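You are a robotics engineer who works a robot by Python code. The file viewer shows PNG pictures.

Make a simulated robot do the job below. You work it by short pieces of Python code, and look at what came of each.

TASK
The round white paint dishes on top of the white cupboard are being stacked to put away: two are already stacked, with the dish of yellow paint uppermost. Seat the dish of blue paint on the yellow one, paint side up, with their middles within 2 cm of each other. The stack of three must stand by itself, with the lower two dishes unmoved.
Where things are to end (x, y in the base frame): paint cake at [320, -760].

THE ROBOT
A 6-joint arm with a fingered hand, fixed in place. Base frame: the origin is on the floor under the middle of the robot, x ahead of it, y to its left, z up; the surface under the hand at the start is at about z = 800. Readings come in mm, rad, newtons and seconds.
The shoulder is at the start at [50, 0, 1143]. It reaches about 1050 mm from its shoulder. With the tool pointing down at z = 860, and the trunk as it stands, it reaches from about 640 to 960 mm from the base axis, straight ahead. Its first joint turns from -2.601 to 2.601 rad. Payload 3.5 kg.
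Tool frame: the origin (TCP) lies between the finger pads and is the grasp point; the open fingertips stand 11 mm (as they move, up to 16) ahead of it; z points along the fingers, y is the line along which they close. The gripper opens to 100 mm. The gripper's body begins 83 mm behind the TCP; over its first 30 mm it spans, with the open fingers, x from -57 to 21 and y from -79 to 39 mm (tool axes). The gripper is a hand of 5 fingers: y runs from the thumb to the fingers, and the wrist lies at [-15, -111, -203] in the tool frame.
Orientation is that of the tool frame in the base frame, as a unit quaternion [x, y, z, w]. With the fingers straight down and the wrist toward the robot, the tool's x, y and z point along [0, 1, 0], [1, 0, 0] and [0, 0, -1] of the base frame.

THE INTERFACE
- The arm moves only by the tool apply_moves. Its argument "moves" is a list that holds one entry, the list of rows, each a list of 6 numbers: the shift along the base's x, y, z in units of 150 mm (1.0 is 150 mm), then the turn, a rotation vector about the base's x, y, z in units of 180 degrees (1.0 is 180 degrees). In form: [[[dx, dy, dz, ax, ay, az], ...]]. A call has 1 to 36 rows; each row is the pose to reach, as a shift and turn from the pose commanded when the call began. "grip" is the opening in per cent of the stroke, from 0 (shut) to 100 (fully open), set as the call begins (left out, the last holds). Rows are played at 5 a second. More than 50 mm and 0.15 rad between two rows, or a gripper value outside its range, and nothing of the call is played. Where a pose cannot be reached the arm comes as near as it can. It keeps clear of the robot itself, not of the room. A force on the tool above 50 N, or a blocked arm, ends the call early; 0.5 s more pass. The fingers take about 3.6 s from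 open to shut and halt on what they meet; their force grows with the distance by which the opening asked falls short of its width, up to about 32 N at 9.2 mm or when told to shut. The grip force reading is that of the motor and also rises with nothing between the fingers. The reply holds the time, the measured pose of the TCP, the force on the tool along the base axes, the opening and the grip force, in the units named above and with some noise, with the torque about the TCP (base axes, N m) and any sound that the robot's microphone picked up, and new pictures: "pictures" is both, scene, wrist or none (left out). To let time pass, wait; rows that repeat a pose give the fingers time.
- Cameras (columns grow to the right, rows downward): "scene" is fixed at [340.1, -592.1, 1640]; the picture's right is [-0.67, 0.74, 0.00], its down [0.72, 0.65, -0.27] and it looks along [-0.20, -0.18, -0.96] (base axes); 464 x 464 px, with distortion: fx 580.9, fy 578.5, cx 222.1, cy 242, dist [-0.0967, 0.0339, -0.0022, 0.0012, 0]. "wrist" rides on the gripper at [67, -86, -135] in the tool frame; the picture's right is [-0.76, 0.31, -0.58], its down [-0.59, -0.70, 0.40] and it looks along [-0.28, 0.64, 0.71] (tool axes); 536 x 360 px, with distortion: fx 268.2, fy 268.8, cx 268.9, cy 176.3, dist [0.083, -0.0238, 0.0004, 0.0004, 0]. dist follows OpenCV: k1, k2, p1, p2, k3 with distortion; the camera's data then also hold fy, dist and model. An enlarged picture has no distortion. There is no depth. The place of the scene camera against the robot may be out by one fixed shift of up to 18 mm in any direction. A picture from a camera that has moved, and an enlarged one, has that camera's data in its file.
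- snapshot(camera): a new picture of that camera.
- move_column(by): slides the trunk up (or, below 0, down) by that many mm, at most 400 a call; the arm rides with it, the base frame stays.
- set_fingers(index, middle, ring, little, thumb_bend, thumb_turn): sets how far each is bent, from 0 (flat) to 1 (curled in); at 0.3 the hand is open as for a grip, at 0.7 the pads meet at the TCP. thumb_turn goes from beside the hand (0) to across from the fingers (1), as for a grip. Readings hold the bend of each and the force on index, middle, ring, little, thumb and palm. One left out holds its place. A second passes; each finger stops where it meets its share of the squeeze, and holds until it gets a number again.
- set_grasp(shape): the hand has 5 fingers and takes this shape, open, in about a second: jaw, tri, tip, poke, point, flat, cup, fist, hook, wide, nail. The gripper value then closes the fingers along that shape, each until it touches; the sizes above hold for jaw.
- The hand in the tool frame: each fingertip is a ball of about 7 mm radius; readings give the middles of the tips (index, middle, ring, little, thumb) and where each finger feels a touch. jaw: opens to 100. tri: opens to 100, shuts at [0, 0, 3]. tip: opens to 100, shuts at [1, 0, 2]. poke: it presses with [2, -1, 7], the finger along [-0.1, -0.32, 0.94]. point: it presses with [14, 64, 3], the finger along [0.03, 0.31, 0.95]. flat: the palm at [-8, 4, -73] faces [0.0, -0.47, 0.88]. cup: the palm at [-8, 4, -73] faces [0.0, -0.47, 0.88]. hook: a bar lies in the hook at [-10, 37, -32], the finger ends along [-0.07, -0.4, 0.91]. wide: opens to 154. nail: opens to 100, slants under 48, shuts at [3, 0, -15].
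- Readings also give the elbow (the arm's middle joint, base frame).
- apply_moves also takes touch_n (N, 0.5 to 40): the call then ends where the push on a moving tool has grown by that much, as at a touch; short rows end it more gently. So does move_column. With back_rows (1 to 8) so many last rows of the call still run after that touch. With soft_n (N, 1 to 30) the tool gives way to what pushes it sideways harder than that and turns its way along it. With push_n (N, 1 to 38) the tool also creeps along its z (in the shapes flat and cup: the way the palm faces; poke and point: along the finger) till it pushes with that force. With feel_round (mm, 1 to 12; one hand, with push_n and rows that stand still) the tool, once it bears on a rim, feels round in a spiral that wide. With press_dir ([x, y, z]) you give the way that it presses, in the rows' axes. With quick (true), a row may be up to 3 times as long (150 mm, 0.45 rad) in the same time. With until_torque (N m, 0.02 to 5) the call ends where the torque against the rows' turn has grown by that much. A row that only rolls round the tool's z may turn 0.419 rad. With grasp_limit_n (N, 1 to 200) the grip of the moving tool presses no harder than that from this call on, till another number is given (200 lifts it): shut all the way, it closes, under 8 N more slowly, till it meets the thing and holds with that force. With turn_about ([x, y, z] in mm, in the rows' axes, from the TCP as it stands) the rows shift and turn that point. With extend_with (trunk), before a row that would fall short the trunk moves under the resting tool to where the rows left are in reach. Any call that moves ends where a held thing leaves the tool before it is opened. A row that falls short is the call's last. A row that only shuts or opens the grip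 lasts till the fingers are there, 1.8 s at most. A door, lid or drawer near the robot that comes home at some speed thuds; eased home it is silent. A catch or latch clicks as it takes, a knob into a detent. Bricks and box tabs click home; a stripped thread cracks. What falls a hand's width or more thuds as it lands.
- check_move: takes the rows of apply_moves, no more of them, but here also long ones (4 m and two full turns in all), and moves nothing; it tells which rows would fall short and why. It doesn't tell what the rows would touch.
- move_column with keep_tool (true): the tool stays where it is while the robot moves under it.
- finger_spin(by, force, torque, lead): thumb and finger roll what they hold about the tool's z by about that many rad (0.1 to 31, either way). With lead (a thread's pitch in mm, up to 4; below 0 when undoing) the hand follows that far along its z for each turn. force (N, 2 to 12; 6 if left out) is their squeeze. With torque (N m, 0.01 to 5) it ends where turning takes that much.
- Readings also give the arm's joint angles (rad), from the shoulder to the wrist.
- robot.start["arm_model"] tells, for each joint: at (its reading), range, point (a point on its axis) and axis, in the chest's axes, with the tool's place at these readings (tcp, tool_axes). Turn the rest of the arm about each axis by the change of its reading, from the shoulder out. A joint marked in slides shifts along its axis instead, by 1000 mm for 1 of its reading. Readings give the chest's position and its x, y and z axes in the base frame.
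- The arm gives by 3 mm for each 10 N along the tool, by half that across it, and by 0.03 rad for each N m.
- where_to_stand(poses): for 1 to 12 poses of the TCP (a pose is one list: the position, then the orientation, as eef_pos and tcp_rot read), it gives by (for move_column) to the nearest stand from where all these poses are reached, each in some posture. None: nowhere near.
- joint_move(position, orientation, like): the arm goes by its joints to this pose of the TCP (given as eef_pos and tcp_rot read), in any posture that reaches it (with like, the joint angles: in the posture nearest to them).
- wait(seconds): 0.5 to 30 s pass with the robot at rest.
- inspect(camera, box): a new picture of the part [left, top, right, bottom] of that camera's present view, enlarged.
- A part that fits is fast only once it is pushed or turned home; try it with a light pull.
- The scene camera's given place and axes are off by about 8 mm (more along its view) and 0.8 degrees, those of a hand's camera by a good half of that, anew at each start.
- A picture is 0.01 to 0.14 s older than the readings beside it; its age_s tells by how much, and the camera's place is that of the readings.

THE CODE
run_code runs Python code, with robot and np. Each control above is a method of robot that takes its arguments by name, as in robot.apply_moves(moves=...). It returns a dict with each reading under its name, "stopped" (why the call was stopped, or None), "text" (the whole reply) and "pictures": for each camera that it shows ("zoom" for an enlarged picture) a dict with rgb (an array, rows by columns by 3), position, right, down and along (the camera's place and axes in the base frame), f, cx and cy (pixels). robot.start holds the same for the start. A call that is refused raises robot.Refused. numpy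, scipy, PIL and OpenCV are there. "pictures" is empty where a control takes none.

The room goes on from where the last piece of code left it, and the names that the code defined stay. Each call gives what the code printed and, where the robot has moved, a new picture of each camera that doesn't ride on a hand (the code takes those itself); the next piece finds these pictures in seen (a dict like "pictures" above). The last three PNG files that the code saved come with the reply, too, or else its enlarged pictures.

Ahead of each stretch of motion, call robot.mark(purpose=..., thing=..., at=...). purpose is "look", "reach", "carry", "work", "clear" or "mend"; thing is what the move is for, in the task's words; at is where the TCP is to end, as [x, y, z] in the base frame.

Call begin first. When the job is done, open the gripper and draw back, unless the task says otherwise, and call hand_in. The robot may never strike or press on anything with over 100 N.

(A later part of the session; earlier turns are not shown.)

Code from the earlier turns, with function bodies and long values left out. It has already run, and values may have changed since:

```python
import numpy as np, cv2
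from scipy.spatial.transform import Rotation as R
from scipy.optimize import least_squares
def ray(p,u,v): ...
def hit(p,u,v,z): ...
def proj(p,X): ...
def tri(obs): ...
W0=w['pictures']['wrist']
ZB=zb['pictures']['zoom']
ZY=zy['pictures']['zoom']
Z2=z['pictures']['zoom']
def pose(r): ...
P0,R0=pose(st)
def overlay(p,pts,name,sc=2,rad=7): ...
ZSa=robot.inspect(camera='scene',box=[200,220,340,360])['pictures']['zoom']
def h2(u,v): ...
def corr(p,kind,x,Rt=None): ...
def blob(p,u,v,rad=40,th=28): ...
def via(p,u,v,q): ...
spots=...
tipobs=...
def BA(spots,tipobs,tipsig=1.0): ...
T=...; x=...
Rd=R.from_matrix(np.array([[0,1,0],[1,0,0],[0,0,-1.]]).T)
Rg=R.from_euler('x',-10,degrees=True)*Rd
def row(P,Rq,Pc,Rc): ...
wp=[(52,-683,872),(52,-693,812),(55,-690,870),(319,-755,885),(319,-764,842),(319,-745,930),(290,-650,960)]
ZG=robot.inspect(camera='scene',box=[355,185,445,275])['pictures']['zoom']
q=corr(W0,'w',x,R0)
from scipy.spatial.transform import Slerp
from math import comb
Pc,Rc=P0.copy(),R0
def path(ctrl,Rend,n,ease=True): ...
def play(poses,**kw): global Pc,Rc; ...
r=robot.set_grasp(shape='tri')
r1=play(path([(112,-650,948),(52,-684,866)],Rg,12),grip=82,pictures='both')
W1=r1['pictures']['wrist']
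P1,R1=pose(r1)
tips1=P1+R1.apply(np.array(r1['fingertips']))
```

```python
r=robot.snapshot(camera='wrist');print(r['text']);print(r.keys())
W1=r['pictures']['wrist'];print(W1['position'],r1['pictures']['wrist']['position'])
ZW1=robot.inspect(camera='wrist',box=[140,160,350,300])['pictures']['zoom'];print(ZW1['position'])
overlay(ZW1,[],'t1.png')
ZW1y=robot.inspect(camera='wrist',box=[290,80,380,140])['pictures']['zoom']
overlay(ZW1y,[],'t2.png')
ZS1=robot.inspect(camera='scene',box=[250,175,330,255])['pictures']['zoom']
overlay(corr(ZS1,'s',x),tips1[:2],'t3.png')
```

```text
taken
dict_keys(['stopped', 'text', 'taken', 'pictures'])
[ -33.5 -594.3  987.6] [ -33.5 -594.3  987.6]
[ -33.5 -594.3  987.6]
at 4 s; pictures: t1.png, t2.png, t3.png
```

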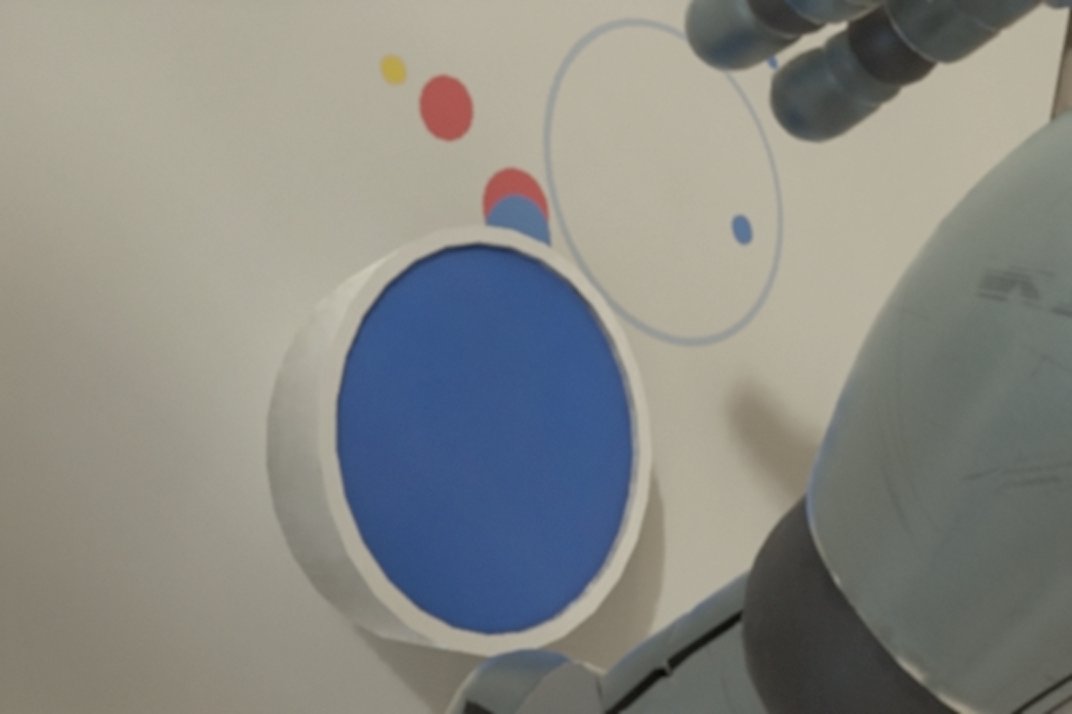

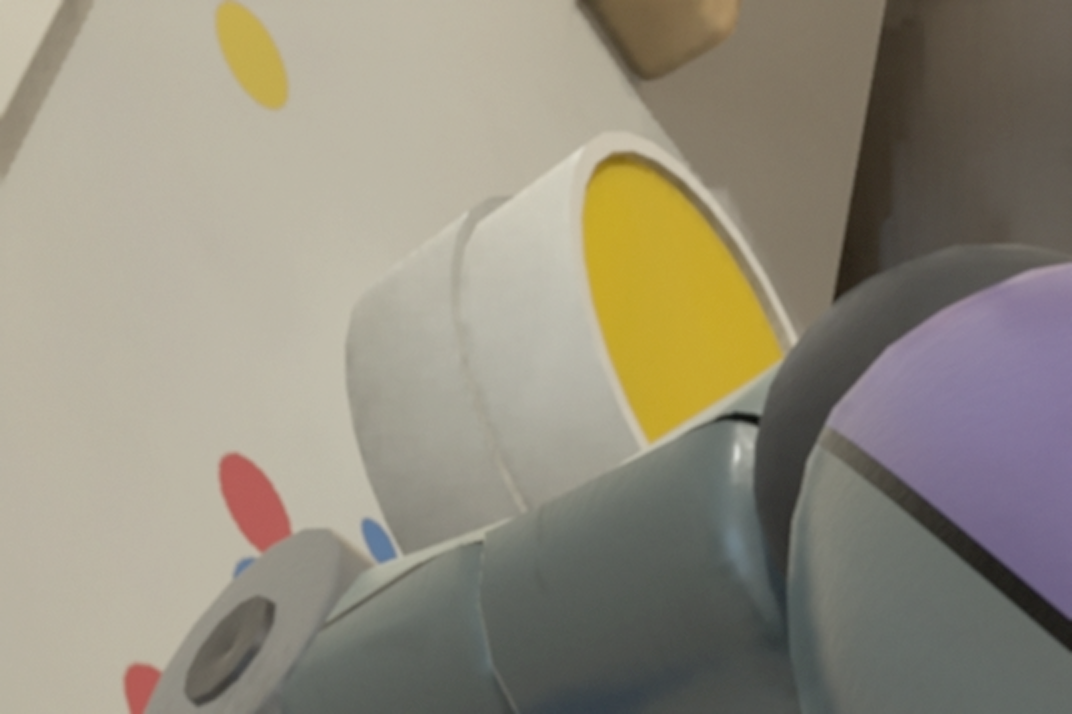

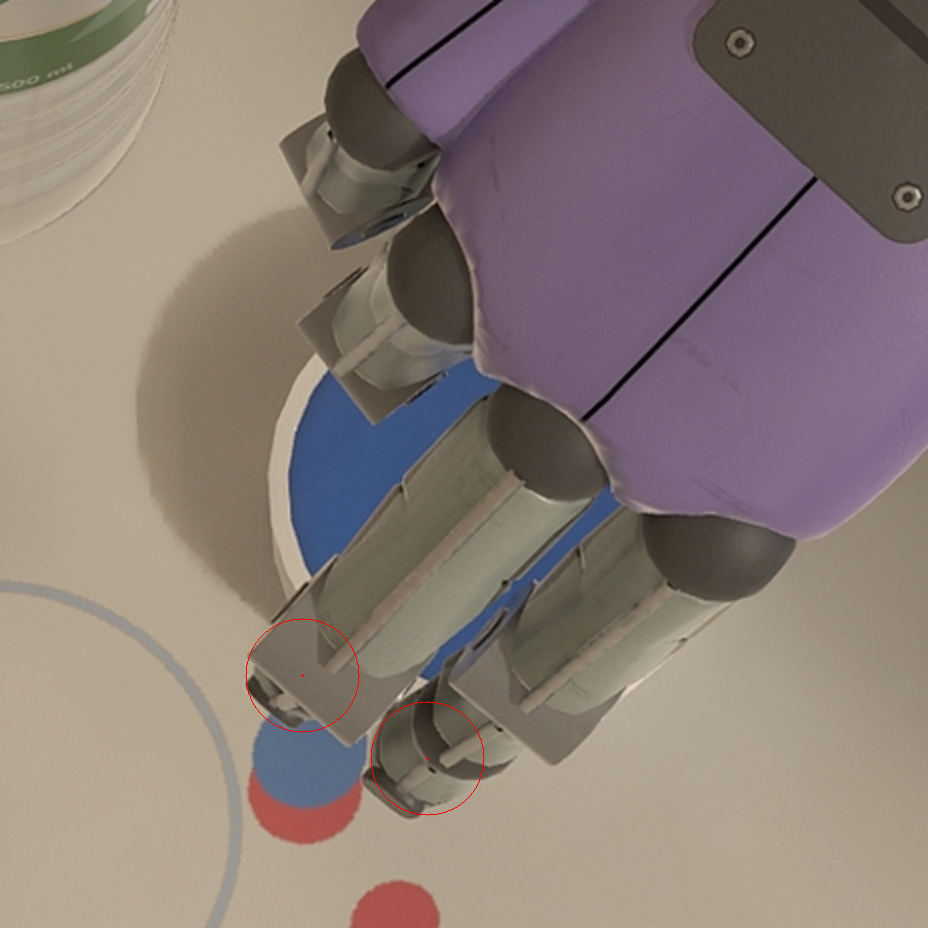

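```python
spots['r5'].append((ZW1,'w',R1,h2(446,107)))
spots['b2'].append((ZW1,'w',R1,h2(741.5,229.5)))
spots['y2']=[(ZSa,'s',None,h2(597,255.5)),(ZW1,'w',R1,h2(393,70))]
spots['r3'].append((W1,'w',R1,blob(W1,176,105)))
spots['y3']=[(ZSa,'s',None,h2(829.5,403)),(W1,'w',R1,blob(W1,152,127))]
spots['y4']=[(ZY,'s',None,(361.5,455.5)),(ZW1y,'w',R1,h2(252,55))]
o=BA(spots,tipobs,1);x=o.x;T=x[12];print(o.fun[13:])
def paint_edge(p,col):
    im=cv2.GaussianBlur(p['rgb'],(3,3),0).astype(float)
    m=(im[...,2]>im[...,0]*1.15) if col=='b' else (im[...,2]<im[...,0]*0.5)&(im[...,0]>100)
    n,l,stt,cen=cv2.connectedComponentsWithStats(m.astype(np.uint8));k=1+np.argmax(stt[1:,4])
    c=max(cv2.findContours((l==k).astype(np.uint8),cv2.RETR_EXTERNAL,cv2.CHAIN_APPROX_NONE)[0],key=len)[:,0].astype(float)
    return c[::6]
def circfit(obs,x0,fix=None):
    def f(c):
        z=c[2] if fix is None else fix
        return np.concatenate([[np.linalg.norm(hit(p,u,v,z)[:2]-c[:2])-c[3] for u,v in pts] for p,pts in obs])
    o=least_squares(f,x0,loss='soft_l1',f_scale=.4);return o.x,np.std(o.fun)
cb,e=circfit([(corr(ZB,'s',x),paint_edge(ZB,'b')),(corr(ZW1,'w',x,R1),paint_edge(ZW1,'b'))],[52,-693,820,27]);print('blue paint',cb,e)
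ey=paint_edge(ZW1y,'y');ey=ey[(ey[:,1]*2)<(440-(ey[:,0]*2-650)*0.65-12)]
cy_,e=circfit([(corr(ZY,'s',x),paint_edge(ZY,'y')),(corr(ZW1y,'w',x,R1),ey)],[319,-764,840,27]);print('yellow paint',cy_,e)
rimW=[h2(*a) for a in [(485,226),(600,296),(651,440),(625,570),(320,430),(350,560),(365,280),(440,643)]]
rimS=[(105,215),(341,217),(220,105),(222,329)]
print('blue rim',circfit([(corr(ZB,'s',x),rimS),(corr(ZW1,'w',x,R1),rimW)],[52,-693,820,30]))
botW=[h2(*a) for a in [(266,440),(275,375),(300,325),(278,520),(315,590),(370,632)]]
print('blue foot',circfit([(corr(ZW1,'w',x,R1),botW)],[52,-693,T,27],fix=T),[np.linalg.norm(hit(corr(ZW1,'w',x,R1),*a,T)[:2]-cb[:2]) for a in botW])
def ring(c,z,r): return [np.array([c[0]+r*np.cos(a),c[1]+r*np.sin(a),z]) for a in np.linspace(0,2*np.pi,60)]
hh=(cy_[2]-cb[2])
overlay(corr(ZW1y,'w',x,R1),ring(cy_,cy_[2]+.5,30.3)+ring(cy_,cb[2]+.5,30.3)+ring(cy_,T,27),'t1.png',rad=.1)
overlay(corr(ZW1,'w',x,R1),ring(cb,cb[2]+.5,30.3)+ring(cb,T,27),'t2.png',rad=.1)
```

```text
scene [-10.94  -2.87   7.13] [ 0.09  0.35 -0.35] wrist [ 1.87 -2.85  4.9 ] [0.25 0.08 0.21] table 801.3751687155178 cost 5.777605080298176
[-0.08  0.39 -0.17  0.56 -0.32  0.1  -0.38  0.21 -0.3  -0.06 -0.37  0.01 -0.11 -0.1  -0.14 -0.07  0.15  0.22 -0.13 -0.02  0.19  0.25  0.01 -0.09
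 -0.01 -0.08 -0.01 -0.24 -0.1  -0.2  -0.03  0.06  0.29  0.14  0.14  0.05  0.33 -0.05 -0.03 -0.22 -0.03 -0.22  0.07 -0.1   0.08 -0.1   0.37  0.09
  0.65 -0.08 -0.58 -0.24 -0.39 -0.68  0.1   0.08  0.26  0.39  0.38 -0.73 -0.15  0.1  -0.32 -0.34  0.09  0.55]
blue paint [  51.51 -692.78  817.51   27.66] 0.23439403449205137
yellow paint [ 317.37 -764.87  833.4    27.83] 0.6915244613213768
blue rim (array([  51.38, -692.82,  818.31,   30.66]), np.float64(0.28910393377173027))
blue foot (array([  51.77, -693.28,  801.38,   29.19]), np.float64(0.09385868126318635)) [np.float64(28.5354141557692), np.float64(28.78431153594025), np.float64(28.645997998623546), np.float64(28.593543968730014), np.float64(28.919106273207486), np.float64(28.947182929434998)]
at 4 s; pictures: t1.png, t2.png
```

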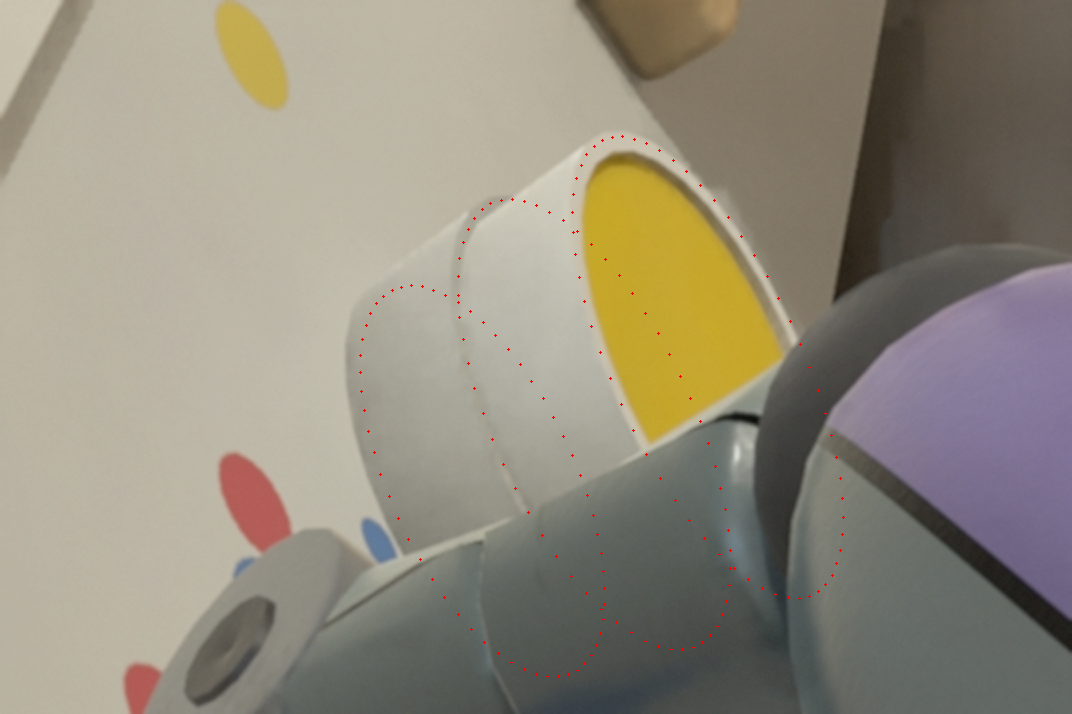

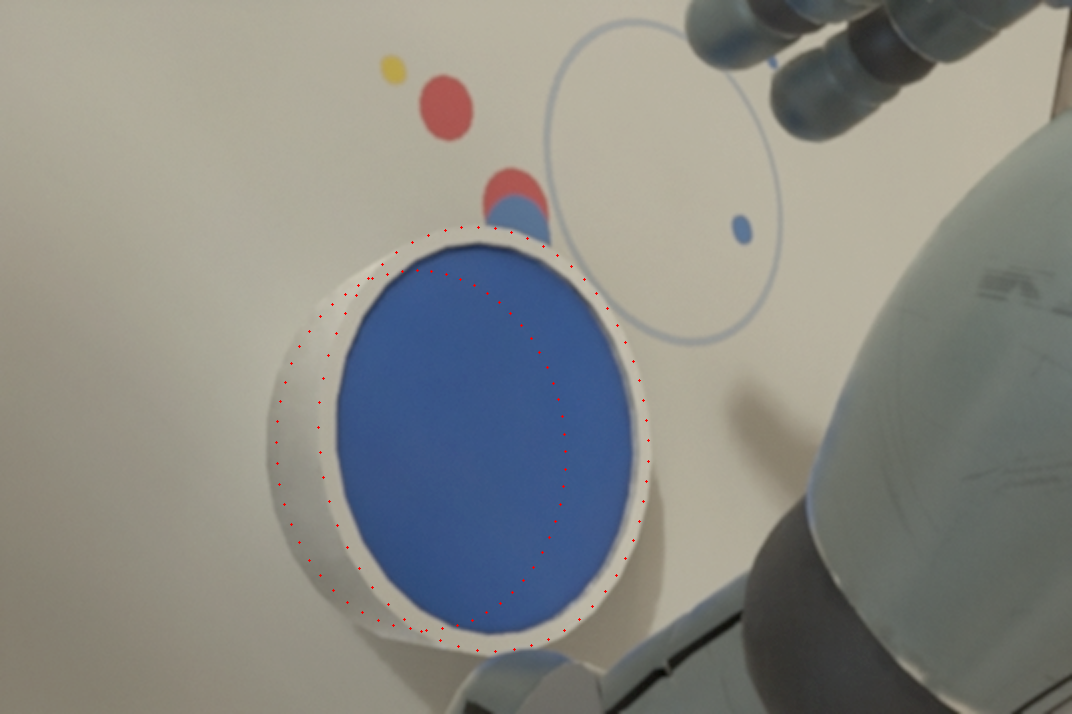

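```python
Pc=P1.copy()
G=np.array([51.3,-692.3,815.3])
robot.mark(purpose='reach',thing='dish of blue paint',at=list(G))
r2=play(path([(51.3,-692,842),G],Rg,8),touch_n=4)
if not r2['stopped']:
    r3=play([(Pc,Rc)]*3,grip=0,grasp_limit_n=8,pictures='wrist')
    P3,R3=pose(r3);tips3=P3+R3.apply(np.array(r3['fingertips']));print(tips3)
    ZW3=robot.inspect(camera='wrist',box=[160,150,370,290])['pictures']['zoom']
    overlay(corr(ZW3,'w',x,R3),tips3[[0,1,4]],'t1.png')
```

```text
time: 7.0
eef_pos: [50.6, -693.0, 816.6]
tcp_rot: [0.703, 0.706, -0.06, 0.062]
wrist_force: [0.1, -0.1, -0.9]
wrist_torque: [0.05, 0.02, 0.01]
width: 77.4
grip_force: 0.1
shape: tri
bend: [0.39, 0.37, 0.94, 0.96, 0.37, 0.98]
finger forces: [0.0, 0.0, 0.1, 0.1, 0.1, 0.0]
fingertips: [[8.8, 46.8, 1.2], [-9.1, 48.7, 4.7], [-23.8, -15.9, -41.5], [-32.6, -16.3, -49.0], [-0.4, -49.3, 2.7]]
joint angles: [1.733, 1.393, 0.0, 0.213, 0.677, -1.395, -1.92]
elbow: [-46.2, -573.9, 1036.8]
joints allow a turn about the tool's z of: [1.571, -1.396]
trunk travel left (down, up): [-638.0, 72.0]
chest position: [-0.8, -1.1, 1142.9]
chest axes: [[1.0, 0.0, 0.0008], [0.0, 1.0, 0.001], [-0.0008, -0.001, 1.0]]
time: 9.7
eef_pos: [51.0, -692.8, 816.4]
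tcp_rot: [0.703, 0.706, -0.061, 0.061]
wrist_force: [-0.4, -0.4, 0.8]
mean force: [-0.04, 0.02, 0.46]
wrist_torque: [0.01, 0.06, -0.02]
width: 48.0
grip_force: 7.8
shape: tri
bend: [0.52, 0.52, 1.0, 1.0, 0.48, 1.0]
finger forces: [5.3, 6.8, 0.0, 0.0, 11.9, 0.0]
fingertips: [[9.2, 28.6, 4.0], [-8.4, 29.7, 4.4], [-22.9, -20.1, -51.7], [-30.7, -17.3, -61.0], [0.0, -38.5, 3.9]]
touch: [[8.6, 24.4, 4.1], [-7.4, 25.0, 3.4], -, -, [0.0, -34.0, 4.2]]
joint angles: [1.733, 1.393, 0.0, 0.213, 0.675, -1.395, -1.918]
elbow: [-43.0, -574.4, 1041.2]
joints allow a turn about the tool's z of: [1.571, -1.396]
trunk travel left (down, up): [-638.0, 72.0]
chest position: [-0.8, -1.0, 1142.9]
chest axes: [[1.0, 0.0, 0.0008], [0.0, 1.0, 0.0009], [-0.0008, -0.0009, 1.0]]
[[  79.56 -684.3   810.87]
 [  80.74 -701.71  813.5 ]
 [  30.98 -706.56  871.27]
 [  33.81 -712.63  881.78]
 [  12.5  -693.63  812.57]]
at 10 s; pictures: scene, t1.png
```

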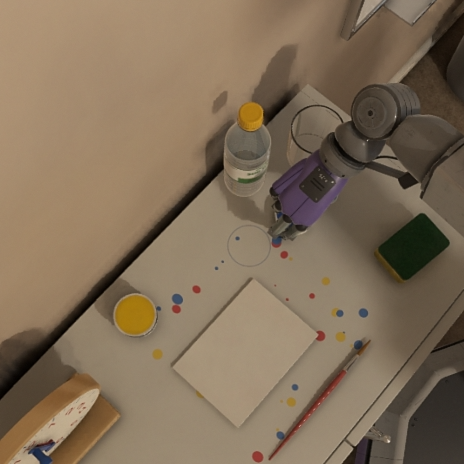

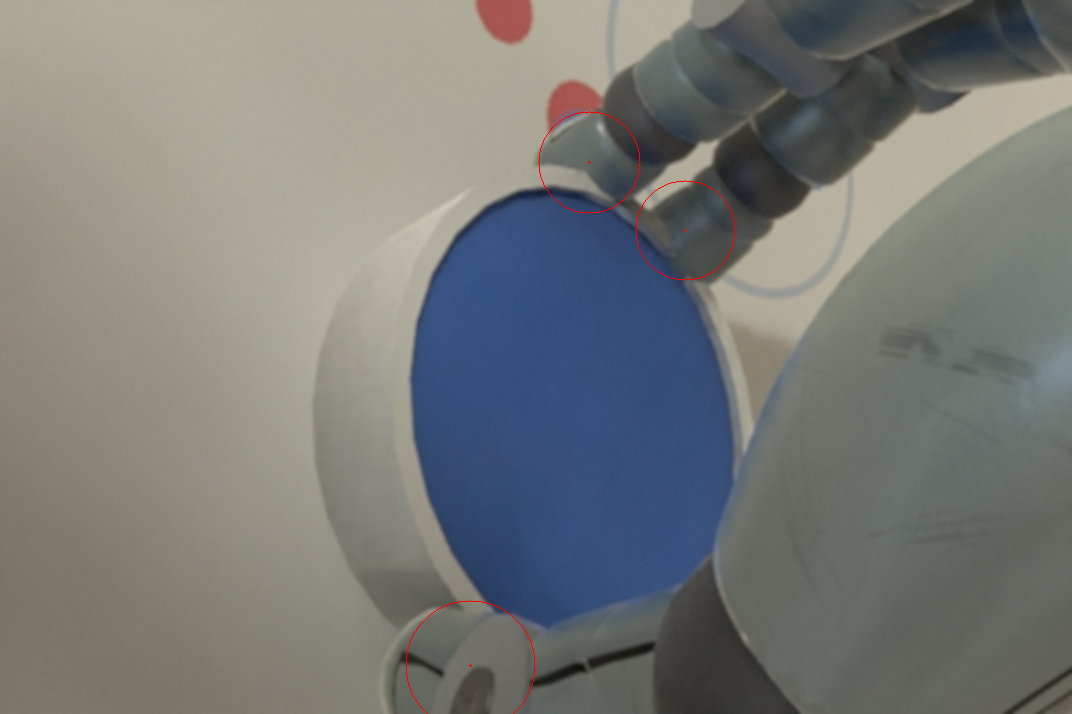

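```python
eb=paint_edge(ZW3,'b');eb=eb[(eb[:,1]<265)|(eb[:,0]<235)]
eb=eb[~((eb[:,0]>305)&(eb[:,1]<145))]
q3=corr(ZW3,'w',x,R3)
c3,e=circfit([(q3,eb)],[47,-693,817.5,27.7],fix=cb[2]);print(c3,e)
off=c3[:2]-P3[:2];print('dish from TCP',off)
assert np.linalg.norm(off-[-4.1,-.7])<3
goal=np.r_[cy_[:2]-off,P3[2]+33.6];print(goal)
Pc=P3.copy()
robot.mark(purpose='carry',thing='dish of blue paint',at=[float(v) for v in goal])
r4=play(path([(51,-690,890),(110,-685,890),(goal[0]-20,goal[1]+10,905),goal+[0,0,18]],Rg,18),pictures='wrist')
P4,R4=pose(r4)
ZW4=robot.inspect(camera='wrist',box=[160,150,370,290])['pictures']['zoom']
overlay(corr(ZW4,'w',x,R4),[],'t1.png')
ZS4=robot.inspect(camera='scene',box=[90,265,190,365])['pictures']['zoom']
overlay(ZS4,[],'t2.png')
```

```text
[  44.2  -694.42  816.46   27.79] 3.2187564277413783
dish from TCP [-6.8  -1.62]
[ 324.17 -763.25  850.  ]
time: 14.2
eef_pos: [324.6, -763.9, 867.9]
tcp_rot: [0.703, 0.706, -0.06, 0.06]
wrist_force: [-0.8, 0.0, -0.8]
wrist_torque: [0.0, 0.01, -0.01]
width: 43.9
grip_force: 8.0
shape: tri
bend: [0.55, 0.51, 1.0, 1.0, 0.49, 1.0]
finger forces: [2.0, 7.5, 0.0, 0.0, 8.8, 0.0]
fingertips: [[8.9, 26.2, 4.1], [-8.6, 30.6, 4.7], [-23.2, -18.4, -54.9], [-32.0, -16.8, -62.7], [0.0, -37.5, 3.5]]
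touch: [[6.0, 19.8, 5.3], [-8.2, 25.8, 4.4], -, -, [-2.2, -32.2, 3.0]]
joint angles: [1.354, 1.477, 0.0, 0.284, 0.635, -1.23, -1.559]
elbow: [189.9, -646.4, 1080.3]
joints allow a turn about the tool's z of: [3.142, -0.349]
trunk travel left (down, up): [-638.0, 72.0]
chest position: [0.2, -2.7, 1142.7]
chest axes: [[1.0, 0.0, 0.0001], [0.0, 1.0, 0.0012], [-0.0001, -0.0012, 1.0]]
at 14 s; pictures: scene, t1.png, t2.png
```

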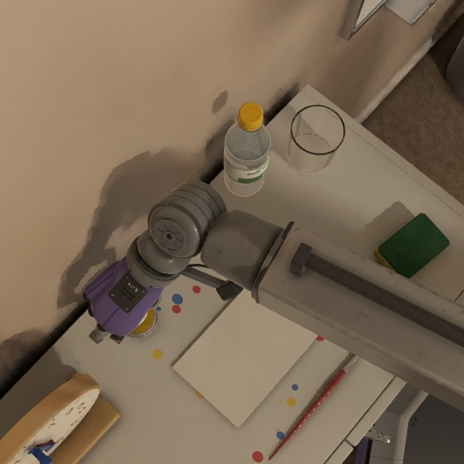

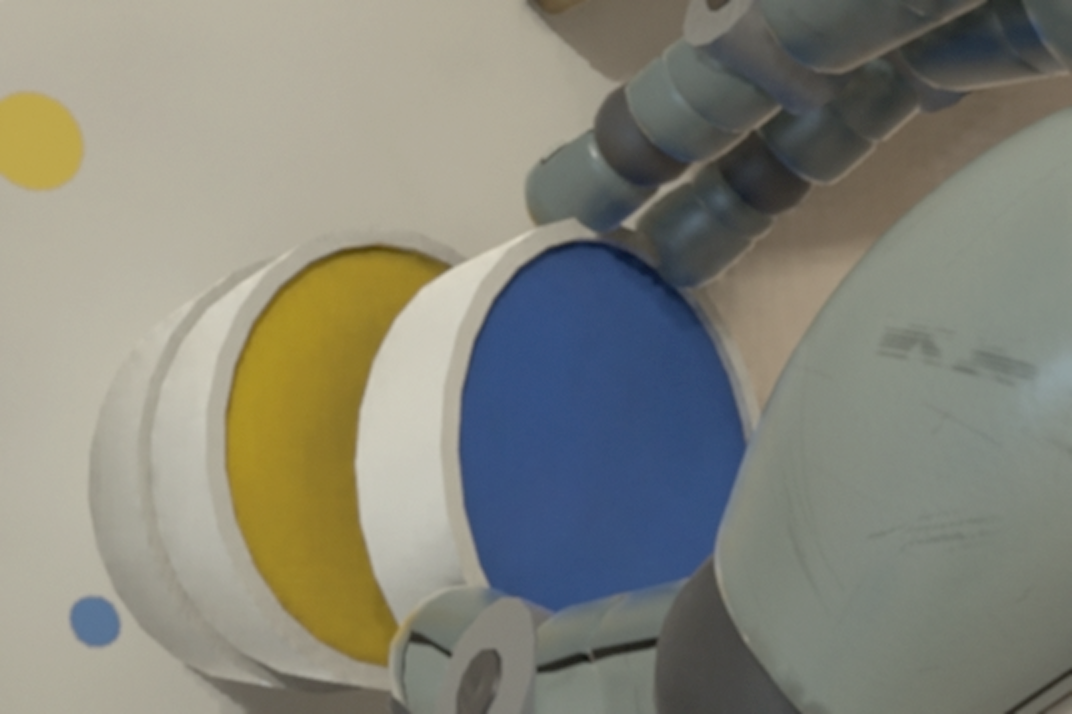

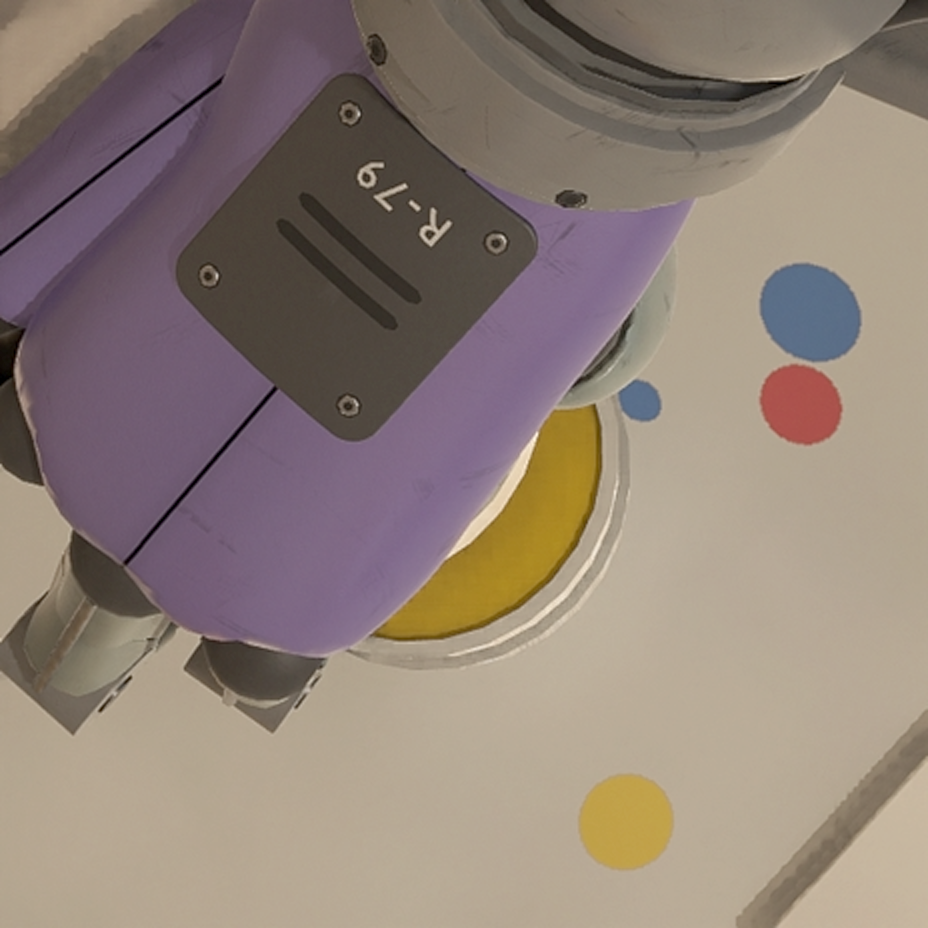

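```python
ZW5=robot.inspect(camera='wrist',box=[160,150,370,290])['pictures']['zoom']
print(np.abs(ZW5['rgb'].astype(float)-ZW4['rgb']).mean(),ZW5['position'],ZW4['position'])
q5=corr(ZW5,'w',x,R4)
def dishfit(q,sets,x0):
    def f(c):
        n=R.from_rotvec([c[3],c[4],0]).apply([0,0,1]);out=[]
        for pts,dz,rad,wt in sets:
            C=c[:3]+n*dz
            for u,v in pts:
                d=ray(q,u,v);X=q['position']+d*((C-q['position'])@n)/(d@n)
                out.append(wt*(np.linalg.norm(X-C)-rad))
        return np.array(out)
    o=least_squares(f,x0,loss='soft_l1',f_scale=.3,x_scale=[1,1,1,.02,.02]);return o.x,np.std(o.fun)
def dring(c,dz,rad):
    Q=R.from_rotvec([c[3],c[4],0]);return [c[:3]+Q.apply([rad*np.cos(a),rad*np.sin(a),dz]) for a in np.linspace(0,2*np.pi,70)]
H=lambda L:[h2(*a) for a in L]
inn=H([(580,240),(545,251),(512,277),(485,319),(466,375),(459,435),(463,500),(478,560),(690,297),(720,352),(742,420)])
outr=H([(572,220),(530,232),(495,266),(466,312),(447,375),(441,440),(446,510),(462,575),(735,345),(757,410)])
foot=H([(420,290),(392,325),(368,375),(356,460),(362,530),(380,585)])
cB,e=dishfit(q5,[(inn,0,27.9,1),(outr,0,30.7,1),(foot,-17,28.8,1)],[318,-770,870,0,0]);print('blue',cB[:3],np.degrees(cB[3:]),e)
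innY=H([(440,261),(380,245),(335,252),(292,277),(256,320),(233,370),(225,440),(233,505),(258,570),(295,622),(340,654)])
outY=H([(380,227),(325,234),(275,262),(238,310),(215,365),(207,440),(216,515),(243,585),(285,642)])
footY=H([(188,335),(162,385),(152,450),(160,525),(185,590),(225,642)])
cY,e=dishfit(q5,[(innY,0,27.9,1),(outY,0,30.7,1),(footY,-17,28.8,1)],[318,-765,835,0,0]);print('yellow',cY[:3],np.degrees(cY[3:]),e)
print(circfit([(q5,innY),(corr(ZY,'s',x),paint_edge(ZY,'y'))],[318,-765,835,27.8]))
print(hit(q5,*h2(94,621),T),hit(corr(ZY,'s',x),370,192.5,T))
overlay(q5,dring(cB,0,27.9)+dring(cB,0,30.7)+dring(cB,-17,28.8)+dring(cY,0,27.9)+dring(cY,0,30.7),'t1.png',rad=.05)
print(P4+R4.apply(np.array(r4['fingertips'])))
```

```text
7.778072174143289 [ 237.9 -676.   988.2] [ 237.9 -676.   988.2]
blue [ 320.4  -776.42  862.51] [ 3.6  -1.19] 0.24313143954873487
yellow [ 318.61 -763.86  834.63] [-1.    0.08] 0.18526409828358595
(array([ 317.44, -764.24,  835.79,   27.89]), np.float64(0.2562669644081941))
[ 288.19 -750.34  801.38] [ 286.69 -751.41  801.38]
[[ 350.76 -755.71  862.34]
 [ 355.24 -773.04  864.71]
 [ 306.28 -777.56  925.94]
 [ 307.91 -784.91  935.11]
 [ 287.1  -764.65  864.46]]
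at 14 s; pictures: t1.png
```

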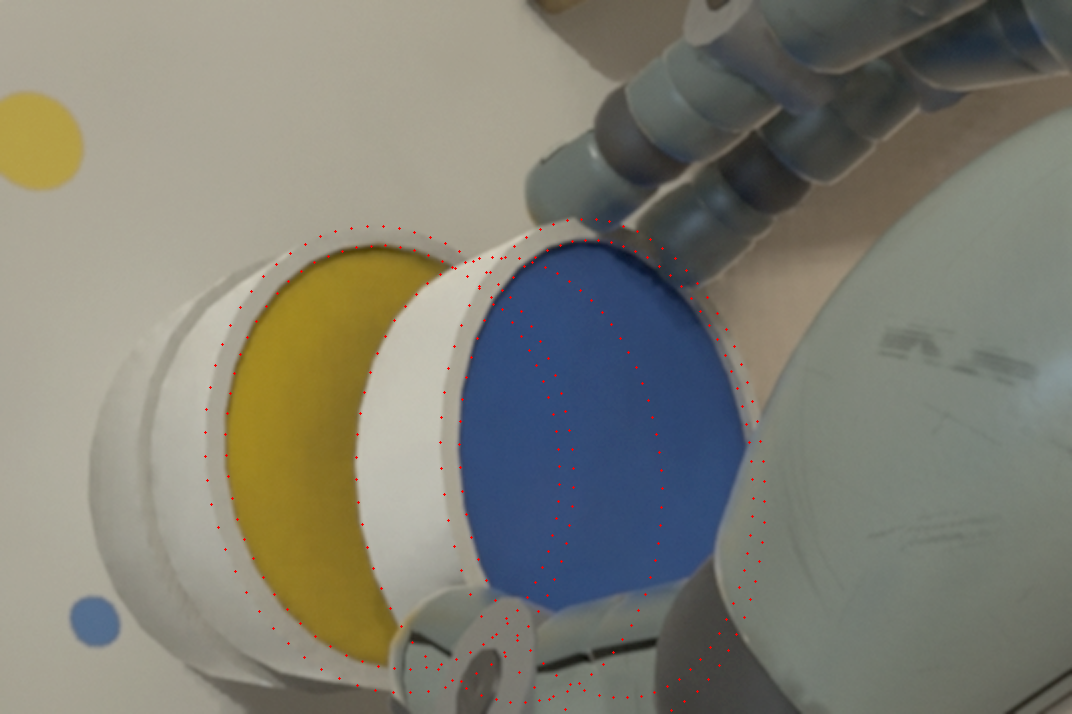

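```python
ZS5=robot.inspect(camera='scene',box=[115,295,165,345])['pictures']['zoom']
qs=corr(ZS5,'s',x)
inn3=H([(555,187),(505,197),(462,232),(432,280),(414,335),(410,385),(418,460),(440,530),(478,590),(700,305),(722,370),(733,440)])
out3=H([(420,265),(400,325),(392,385),(400,465),(420,535),(455,597),(735,345),(750,410)])
foot3=H([(365,265),(335,310),(318,365),(313,425),(322,495),(350,565),(385,612)])
c,e=dishfit(q3,[(inn3,0,27.9,1),(out3,0,30.7,1),(foot3,-17,28.8,1)],[48,-693,818,0,0]);print('on table',c[:3],np.degrees(c[3:]),e)
for uv in H([(533,450),(515,488),(490,520),(455,552)]):
    X=hit(corr(ZS4,'s',x),*uv,850);print(X)
    for sc_ in (1,.98,.96):
        C=q5['position']+(cB[:3]-q5['position'])*sc_+R.from_rotvec([cB[3],cB[4],0]).apply([0,0,-17])-np.array([1.3,.9,0])
        print('   ',sc_,C,np.linalg.norm((X-C)[:2]))
overlay(qs,dring(cB,0,30.7)+dring(cB,-17,28.8),'t1.png',rad=.05)
overlay(q3,dring(c,0,27.9)+dring(c,0,30.7)+dring(c,-17,28.8),'t2.png',rad=.05)
```

```text
on table [  46.63 -696.36  813.94] [ 1.01 -1.35] 0.3669658727601584
[ 305.42 -749.3   850.  ]
    1 [ 319.46 -776.26  845.55] 30.3925809591181
    0.98 [ 317.75 -774.23  847.96] 27.81097095727593
    0.96 [ 316.04 -772.2   850.37] 25.24380284564582
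[ 311.39 -747.35  850.  ]
    1 [ 319.46 -776.26  845.55] 30.012977350526693
    0.98 [ 317.75 -774.23  847.96] 27.622009638156403
    0.96 [ 316.04 -772.2   850.37] 25.283005591722564
[ 317.38 -746.82  850.  ]
    1 [ 319.46 -776.26  845.55] 29.5121474418452
    0.98 [ 317.75 -774.23  847.96] 27.412779918062544
    0.96 [ 316.04 -772.2   850.37] 25.416776100374094
[ 324.35 -747.41  850.  ]
    1 [ 319.46 -776.26  845.55] 29.25883788910244
    0.98 [ 317.75 -774.23  847.96] 27.61825588499273
    0.96 [ 316.04 -772.2   850.37] 26.144117310220775
at 14 s; pictures: t1.png, t2.png
```

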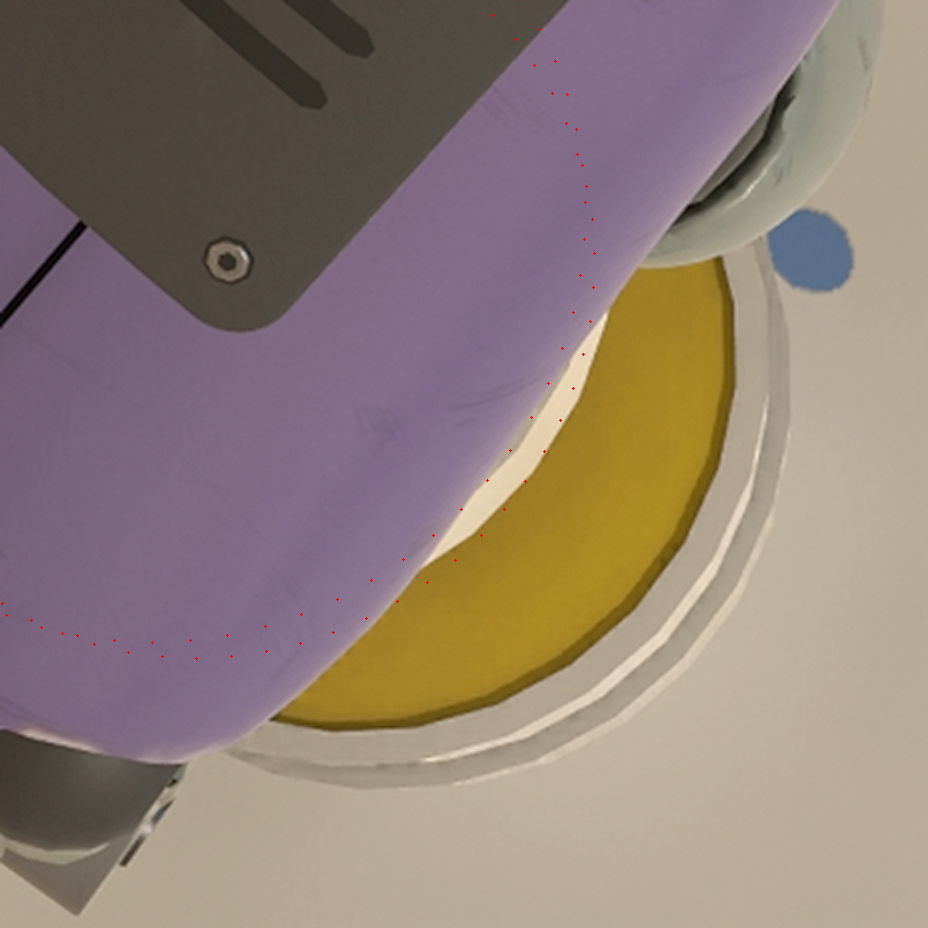

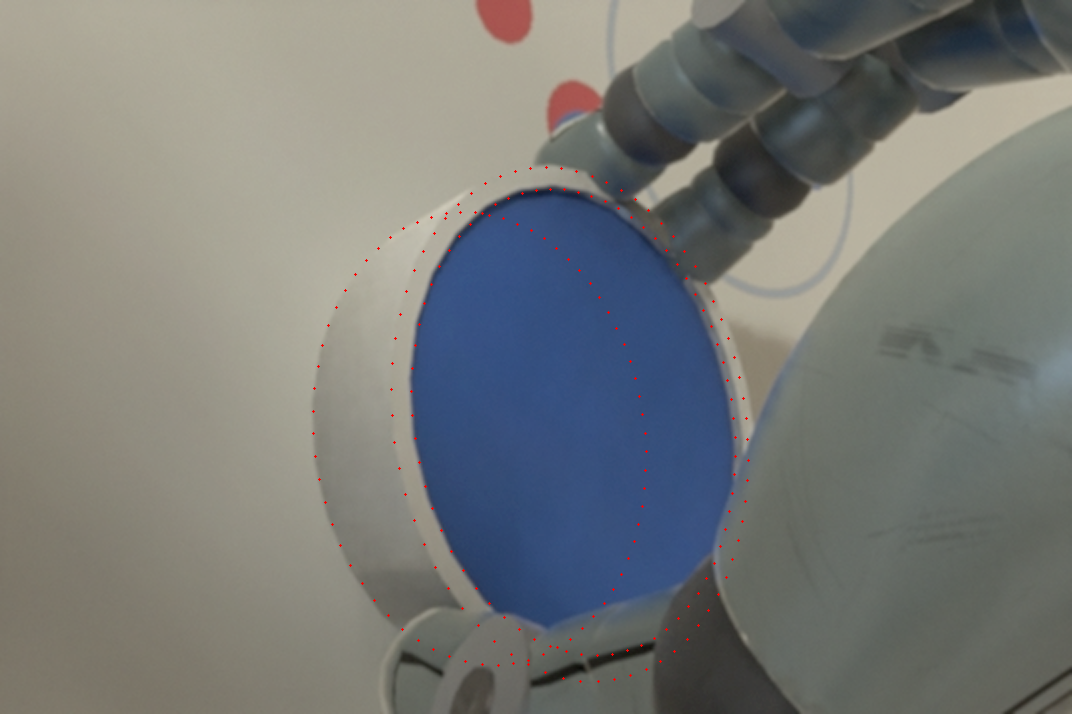

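```python
Pc=P4.copy()
Rp=R.from_euler('x',-3,degrees=True)*Rg
robot.mark(purpose='carry',thing='dish of blue paint',at=[323.6,-752.6,853])
ps=path([(323.6,-752.6,866),(323.6,-752.6,859)],Rp,5,ease=False)+[(np.array([323.6,-752.6,z]),Rp) for z in np.arange(857.8,850.5,-1.0)]
r5=play(ps,touch_n=2,pictures='wrist')
P5,R5=pose(r5)
ZW6=robot.inspect(camera='wrist',box=[160,150,370,290])['pictures']['zoom']
q6=corr(ZW6,'w',x,R5)
overlay(q6,dring(cY,0,30.7),'t1.png',rad=.05)
```

```text
time: 17.6
eef_pos: [322.3, -751.6, 852.9]
tcp_rot: [0.702, 0.703, -0.079, 0.081]
wrist_force: [0.0, -0.6, 1.4]
wrist_torque: [0.0, 0.05, -0.01]
width: 44.2
grip_force: 7.8
shape: tri
bend: [0.55, 0.51, 1.0, 1.0, 0.49, 1.0]
finger forces: [2.0, 7.3, 0.1, 0.1, 8.9, 0.0]
fingertips: [[8.9, 26.2, 4.1], [-8.6, 30.6, 4.7], [-23.2, -18.4, -54.9], [-32.0, -16.8, -62.7], [0.0, -37.5, 3.5]]
touch: [[5.7, 19.5, 4.9], [-8.8, 26.1, 5.3], -, -, [-2.3, -31.6, 4.1]]
joint angles: [1.351, 1.452, 0.0, 0.262, 0.644, -1.161, -1.606]
elbow: [187.9, -619.8, 1065.6]
joints allow a turn about the tool's z of: [3.316, -0.698]
trunk travel left (down, up): [-638.0, 72.0]
chest position: [0.2, -2.5, 1142.6]
chest axes: [[1.0, 0.0, 0.0002], [0.0, 1.0, 0.001], [-0.0002, -0.001, 1.0]]
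stopped in row 13: the force on the tool changed by as much as was asked; the commanded pose now lies on the row's line, as far along as the tool got
at 18 s; pictures: scene, t1.png
```

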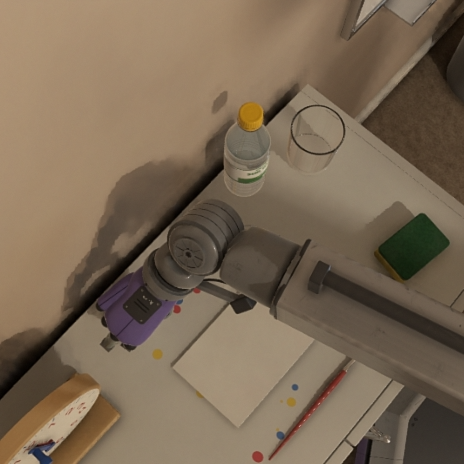

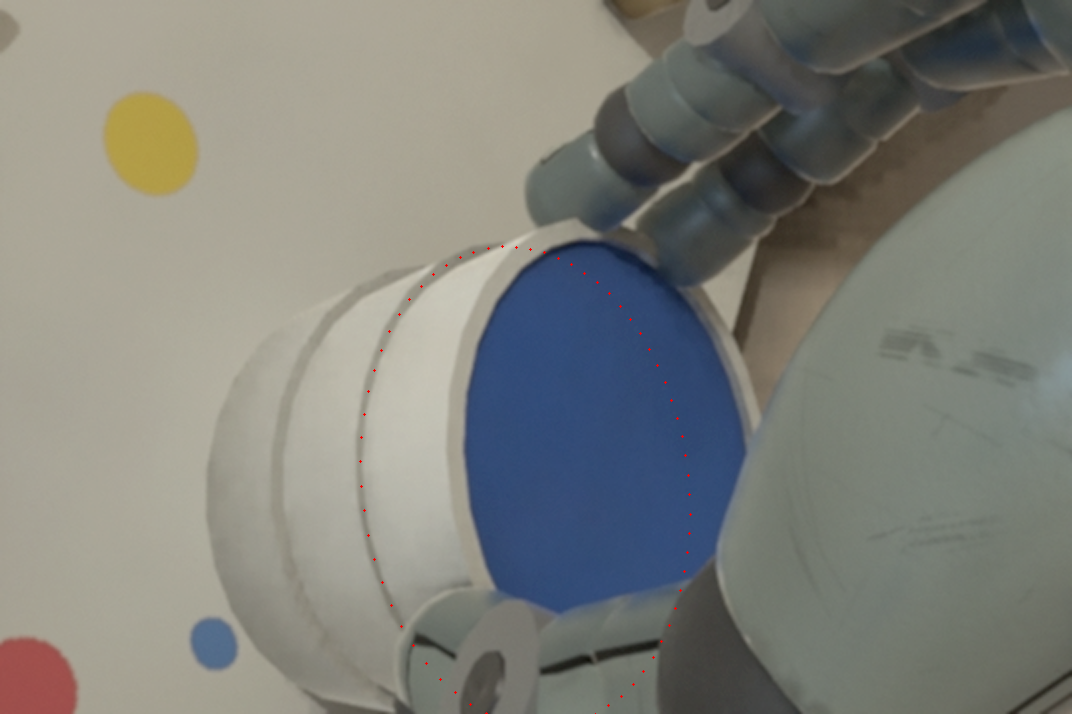

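```python
robot.mark(purpose='clear',thing='dish of blue paint',at=[305,-640,950])
r6=play([(Pc,Rc)]*2,grip=88)
assert max(r6['finger forces'])<0.6 and r6['width']>72, 'not open yet'
r7=play(path([Pc+[0,8,75],(305,-640,950)],Rc,10),grip=100,pictures='wrist')
P7,R7=pose(r7)
ZF=robot.inspect(camera='scene',box=[95,275,175,355])['pictures']['zoom']
overlay(ZF,[],'t1.png')
overlay(r7['pictures']['wrist'],[],'t2.png')
print('blue now',circfit([(corr(ZF,'s',x),paint_edge(ZF,'b'))],[318,-764,851,27.7],fix=851.5))
print('yellow before',circfit([(corr(ZY,'s',x),paint_edge(ZY,'y'))],[318,-764,835,27.7],fix=834.5))
```

```text
time: 19.4
eef_pos: [322.4, -751.7, 852.7]
tcp_rot: [0.702, 0.703, -0.079, 0.081]
wrist_force: [-0.8, -0.3, -0.3]
mean force: [0.08, -0.02, 0.2]
wrist_torque: [-0.02, 0.02, 0.03]
width: 82.3
grip_force: 0.1
shape: tri
bend: [0.36, 0.35, 0.94, 0.96, 0.34, 0.98]
finger forces: [0.1, 0.0, 0.0, 0.0, 0.0, 0.0]
fingertips: [[8.7, 51.4, 1.3], [-8.9, 50.4, 3.4], [-24.0, -16.0, -41.1], [-33.5, -15.9, -50.0], [-0.3, -53.6, 2.9]]
joint angles: [1.351, 1.45, 0.0, 0.262, 0.644, -1.161, -1.606]
elbow: [189.4, -623.3, 1066.4]
joints allow a turn about the tool's z of: [3.316, -0.698]
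trunk travel left (down, up): [-638.0, 72.0]
chest position: [0.2, -2.5, 1142.7]
chest axes: [[1.0, 0.0, 0.0002], [0.0, 1.0, 0.0011], [-0.0002, -0.0011, 1.0]]
time: 21.8
eef_pos: [305.9, -639.3, 950.3]
tcp_rot: [0.702, 0.703, -0.08, 0.082]
wrist_force: [0.6, -0.2, 0.0]
wrist_torque: [0.0, 0.02, -0.02]
width: 99.9
grip_force: 0.1
shape: tri
bend: [0.3, 0.3, 0.93, 0.96, 0.28, 0.98]
finger forces: [0.1, 0.0, 0.0, 0.1, 0.0, 0.0]
fingertips: [[9.1, 56.4, 0.0], [-8.3, 57.2, 3.8], [-24.0, -16.0, -41.1], [-32.3, -16.3, -49.0], [0.0, -58.2, 2.6]]
joint angles: [1.339, 1.585, 0.0, 0.145, 0.613, -1.26, -1.511]
elbow: [172.3, -507.5, 1148.6]
joints allow a turn about the tool's z of: [3.84, -1.571]
trunk travel left (down, up): [-638.0, 72.0]
chest position: [0.2, -2.2, 1142.7]
chest axes: [[1.0, 0.0, 0.0002], [0.0, 1.0, 0.0008], [-0.0002, -0.0008, 1.0]]
blue now (array([ 316.94, -764.02,  851.  ,   27.75]), np.float64(0.10403294217112231))
yellow before (array([ 317.41, -764.55,  835.07,   27.92]), np.float64(0.08814713822662587))
at 22 s; pictures: scene, t1.png, t2.png
```

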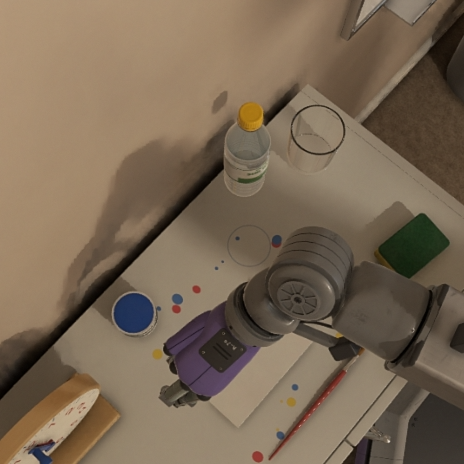

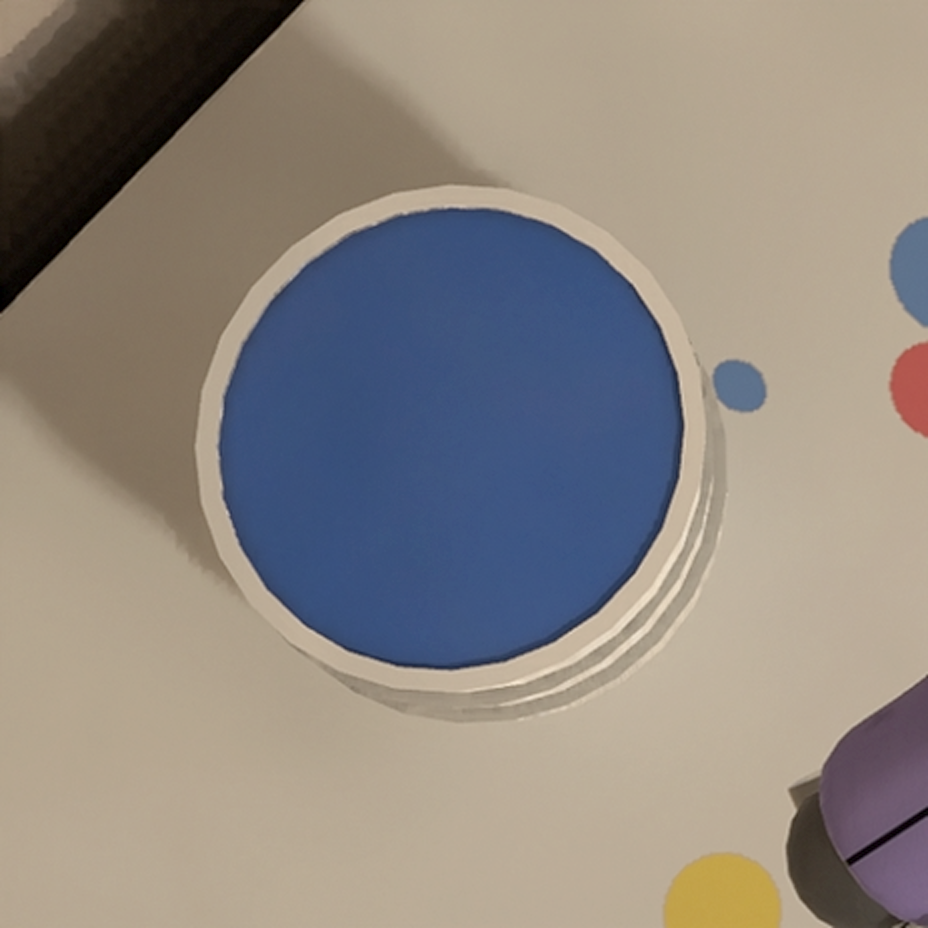

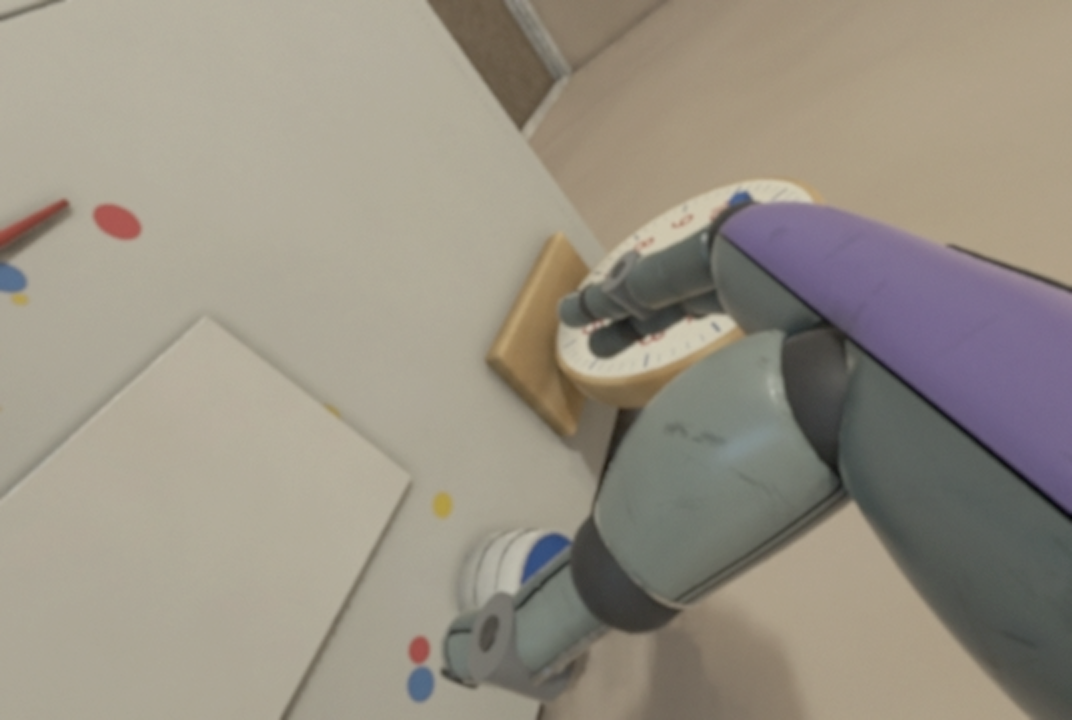

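Request:
hand_in()

```text
Handed in.
```

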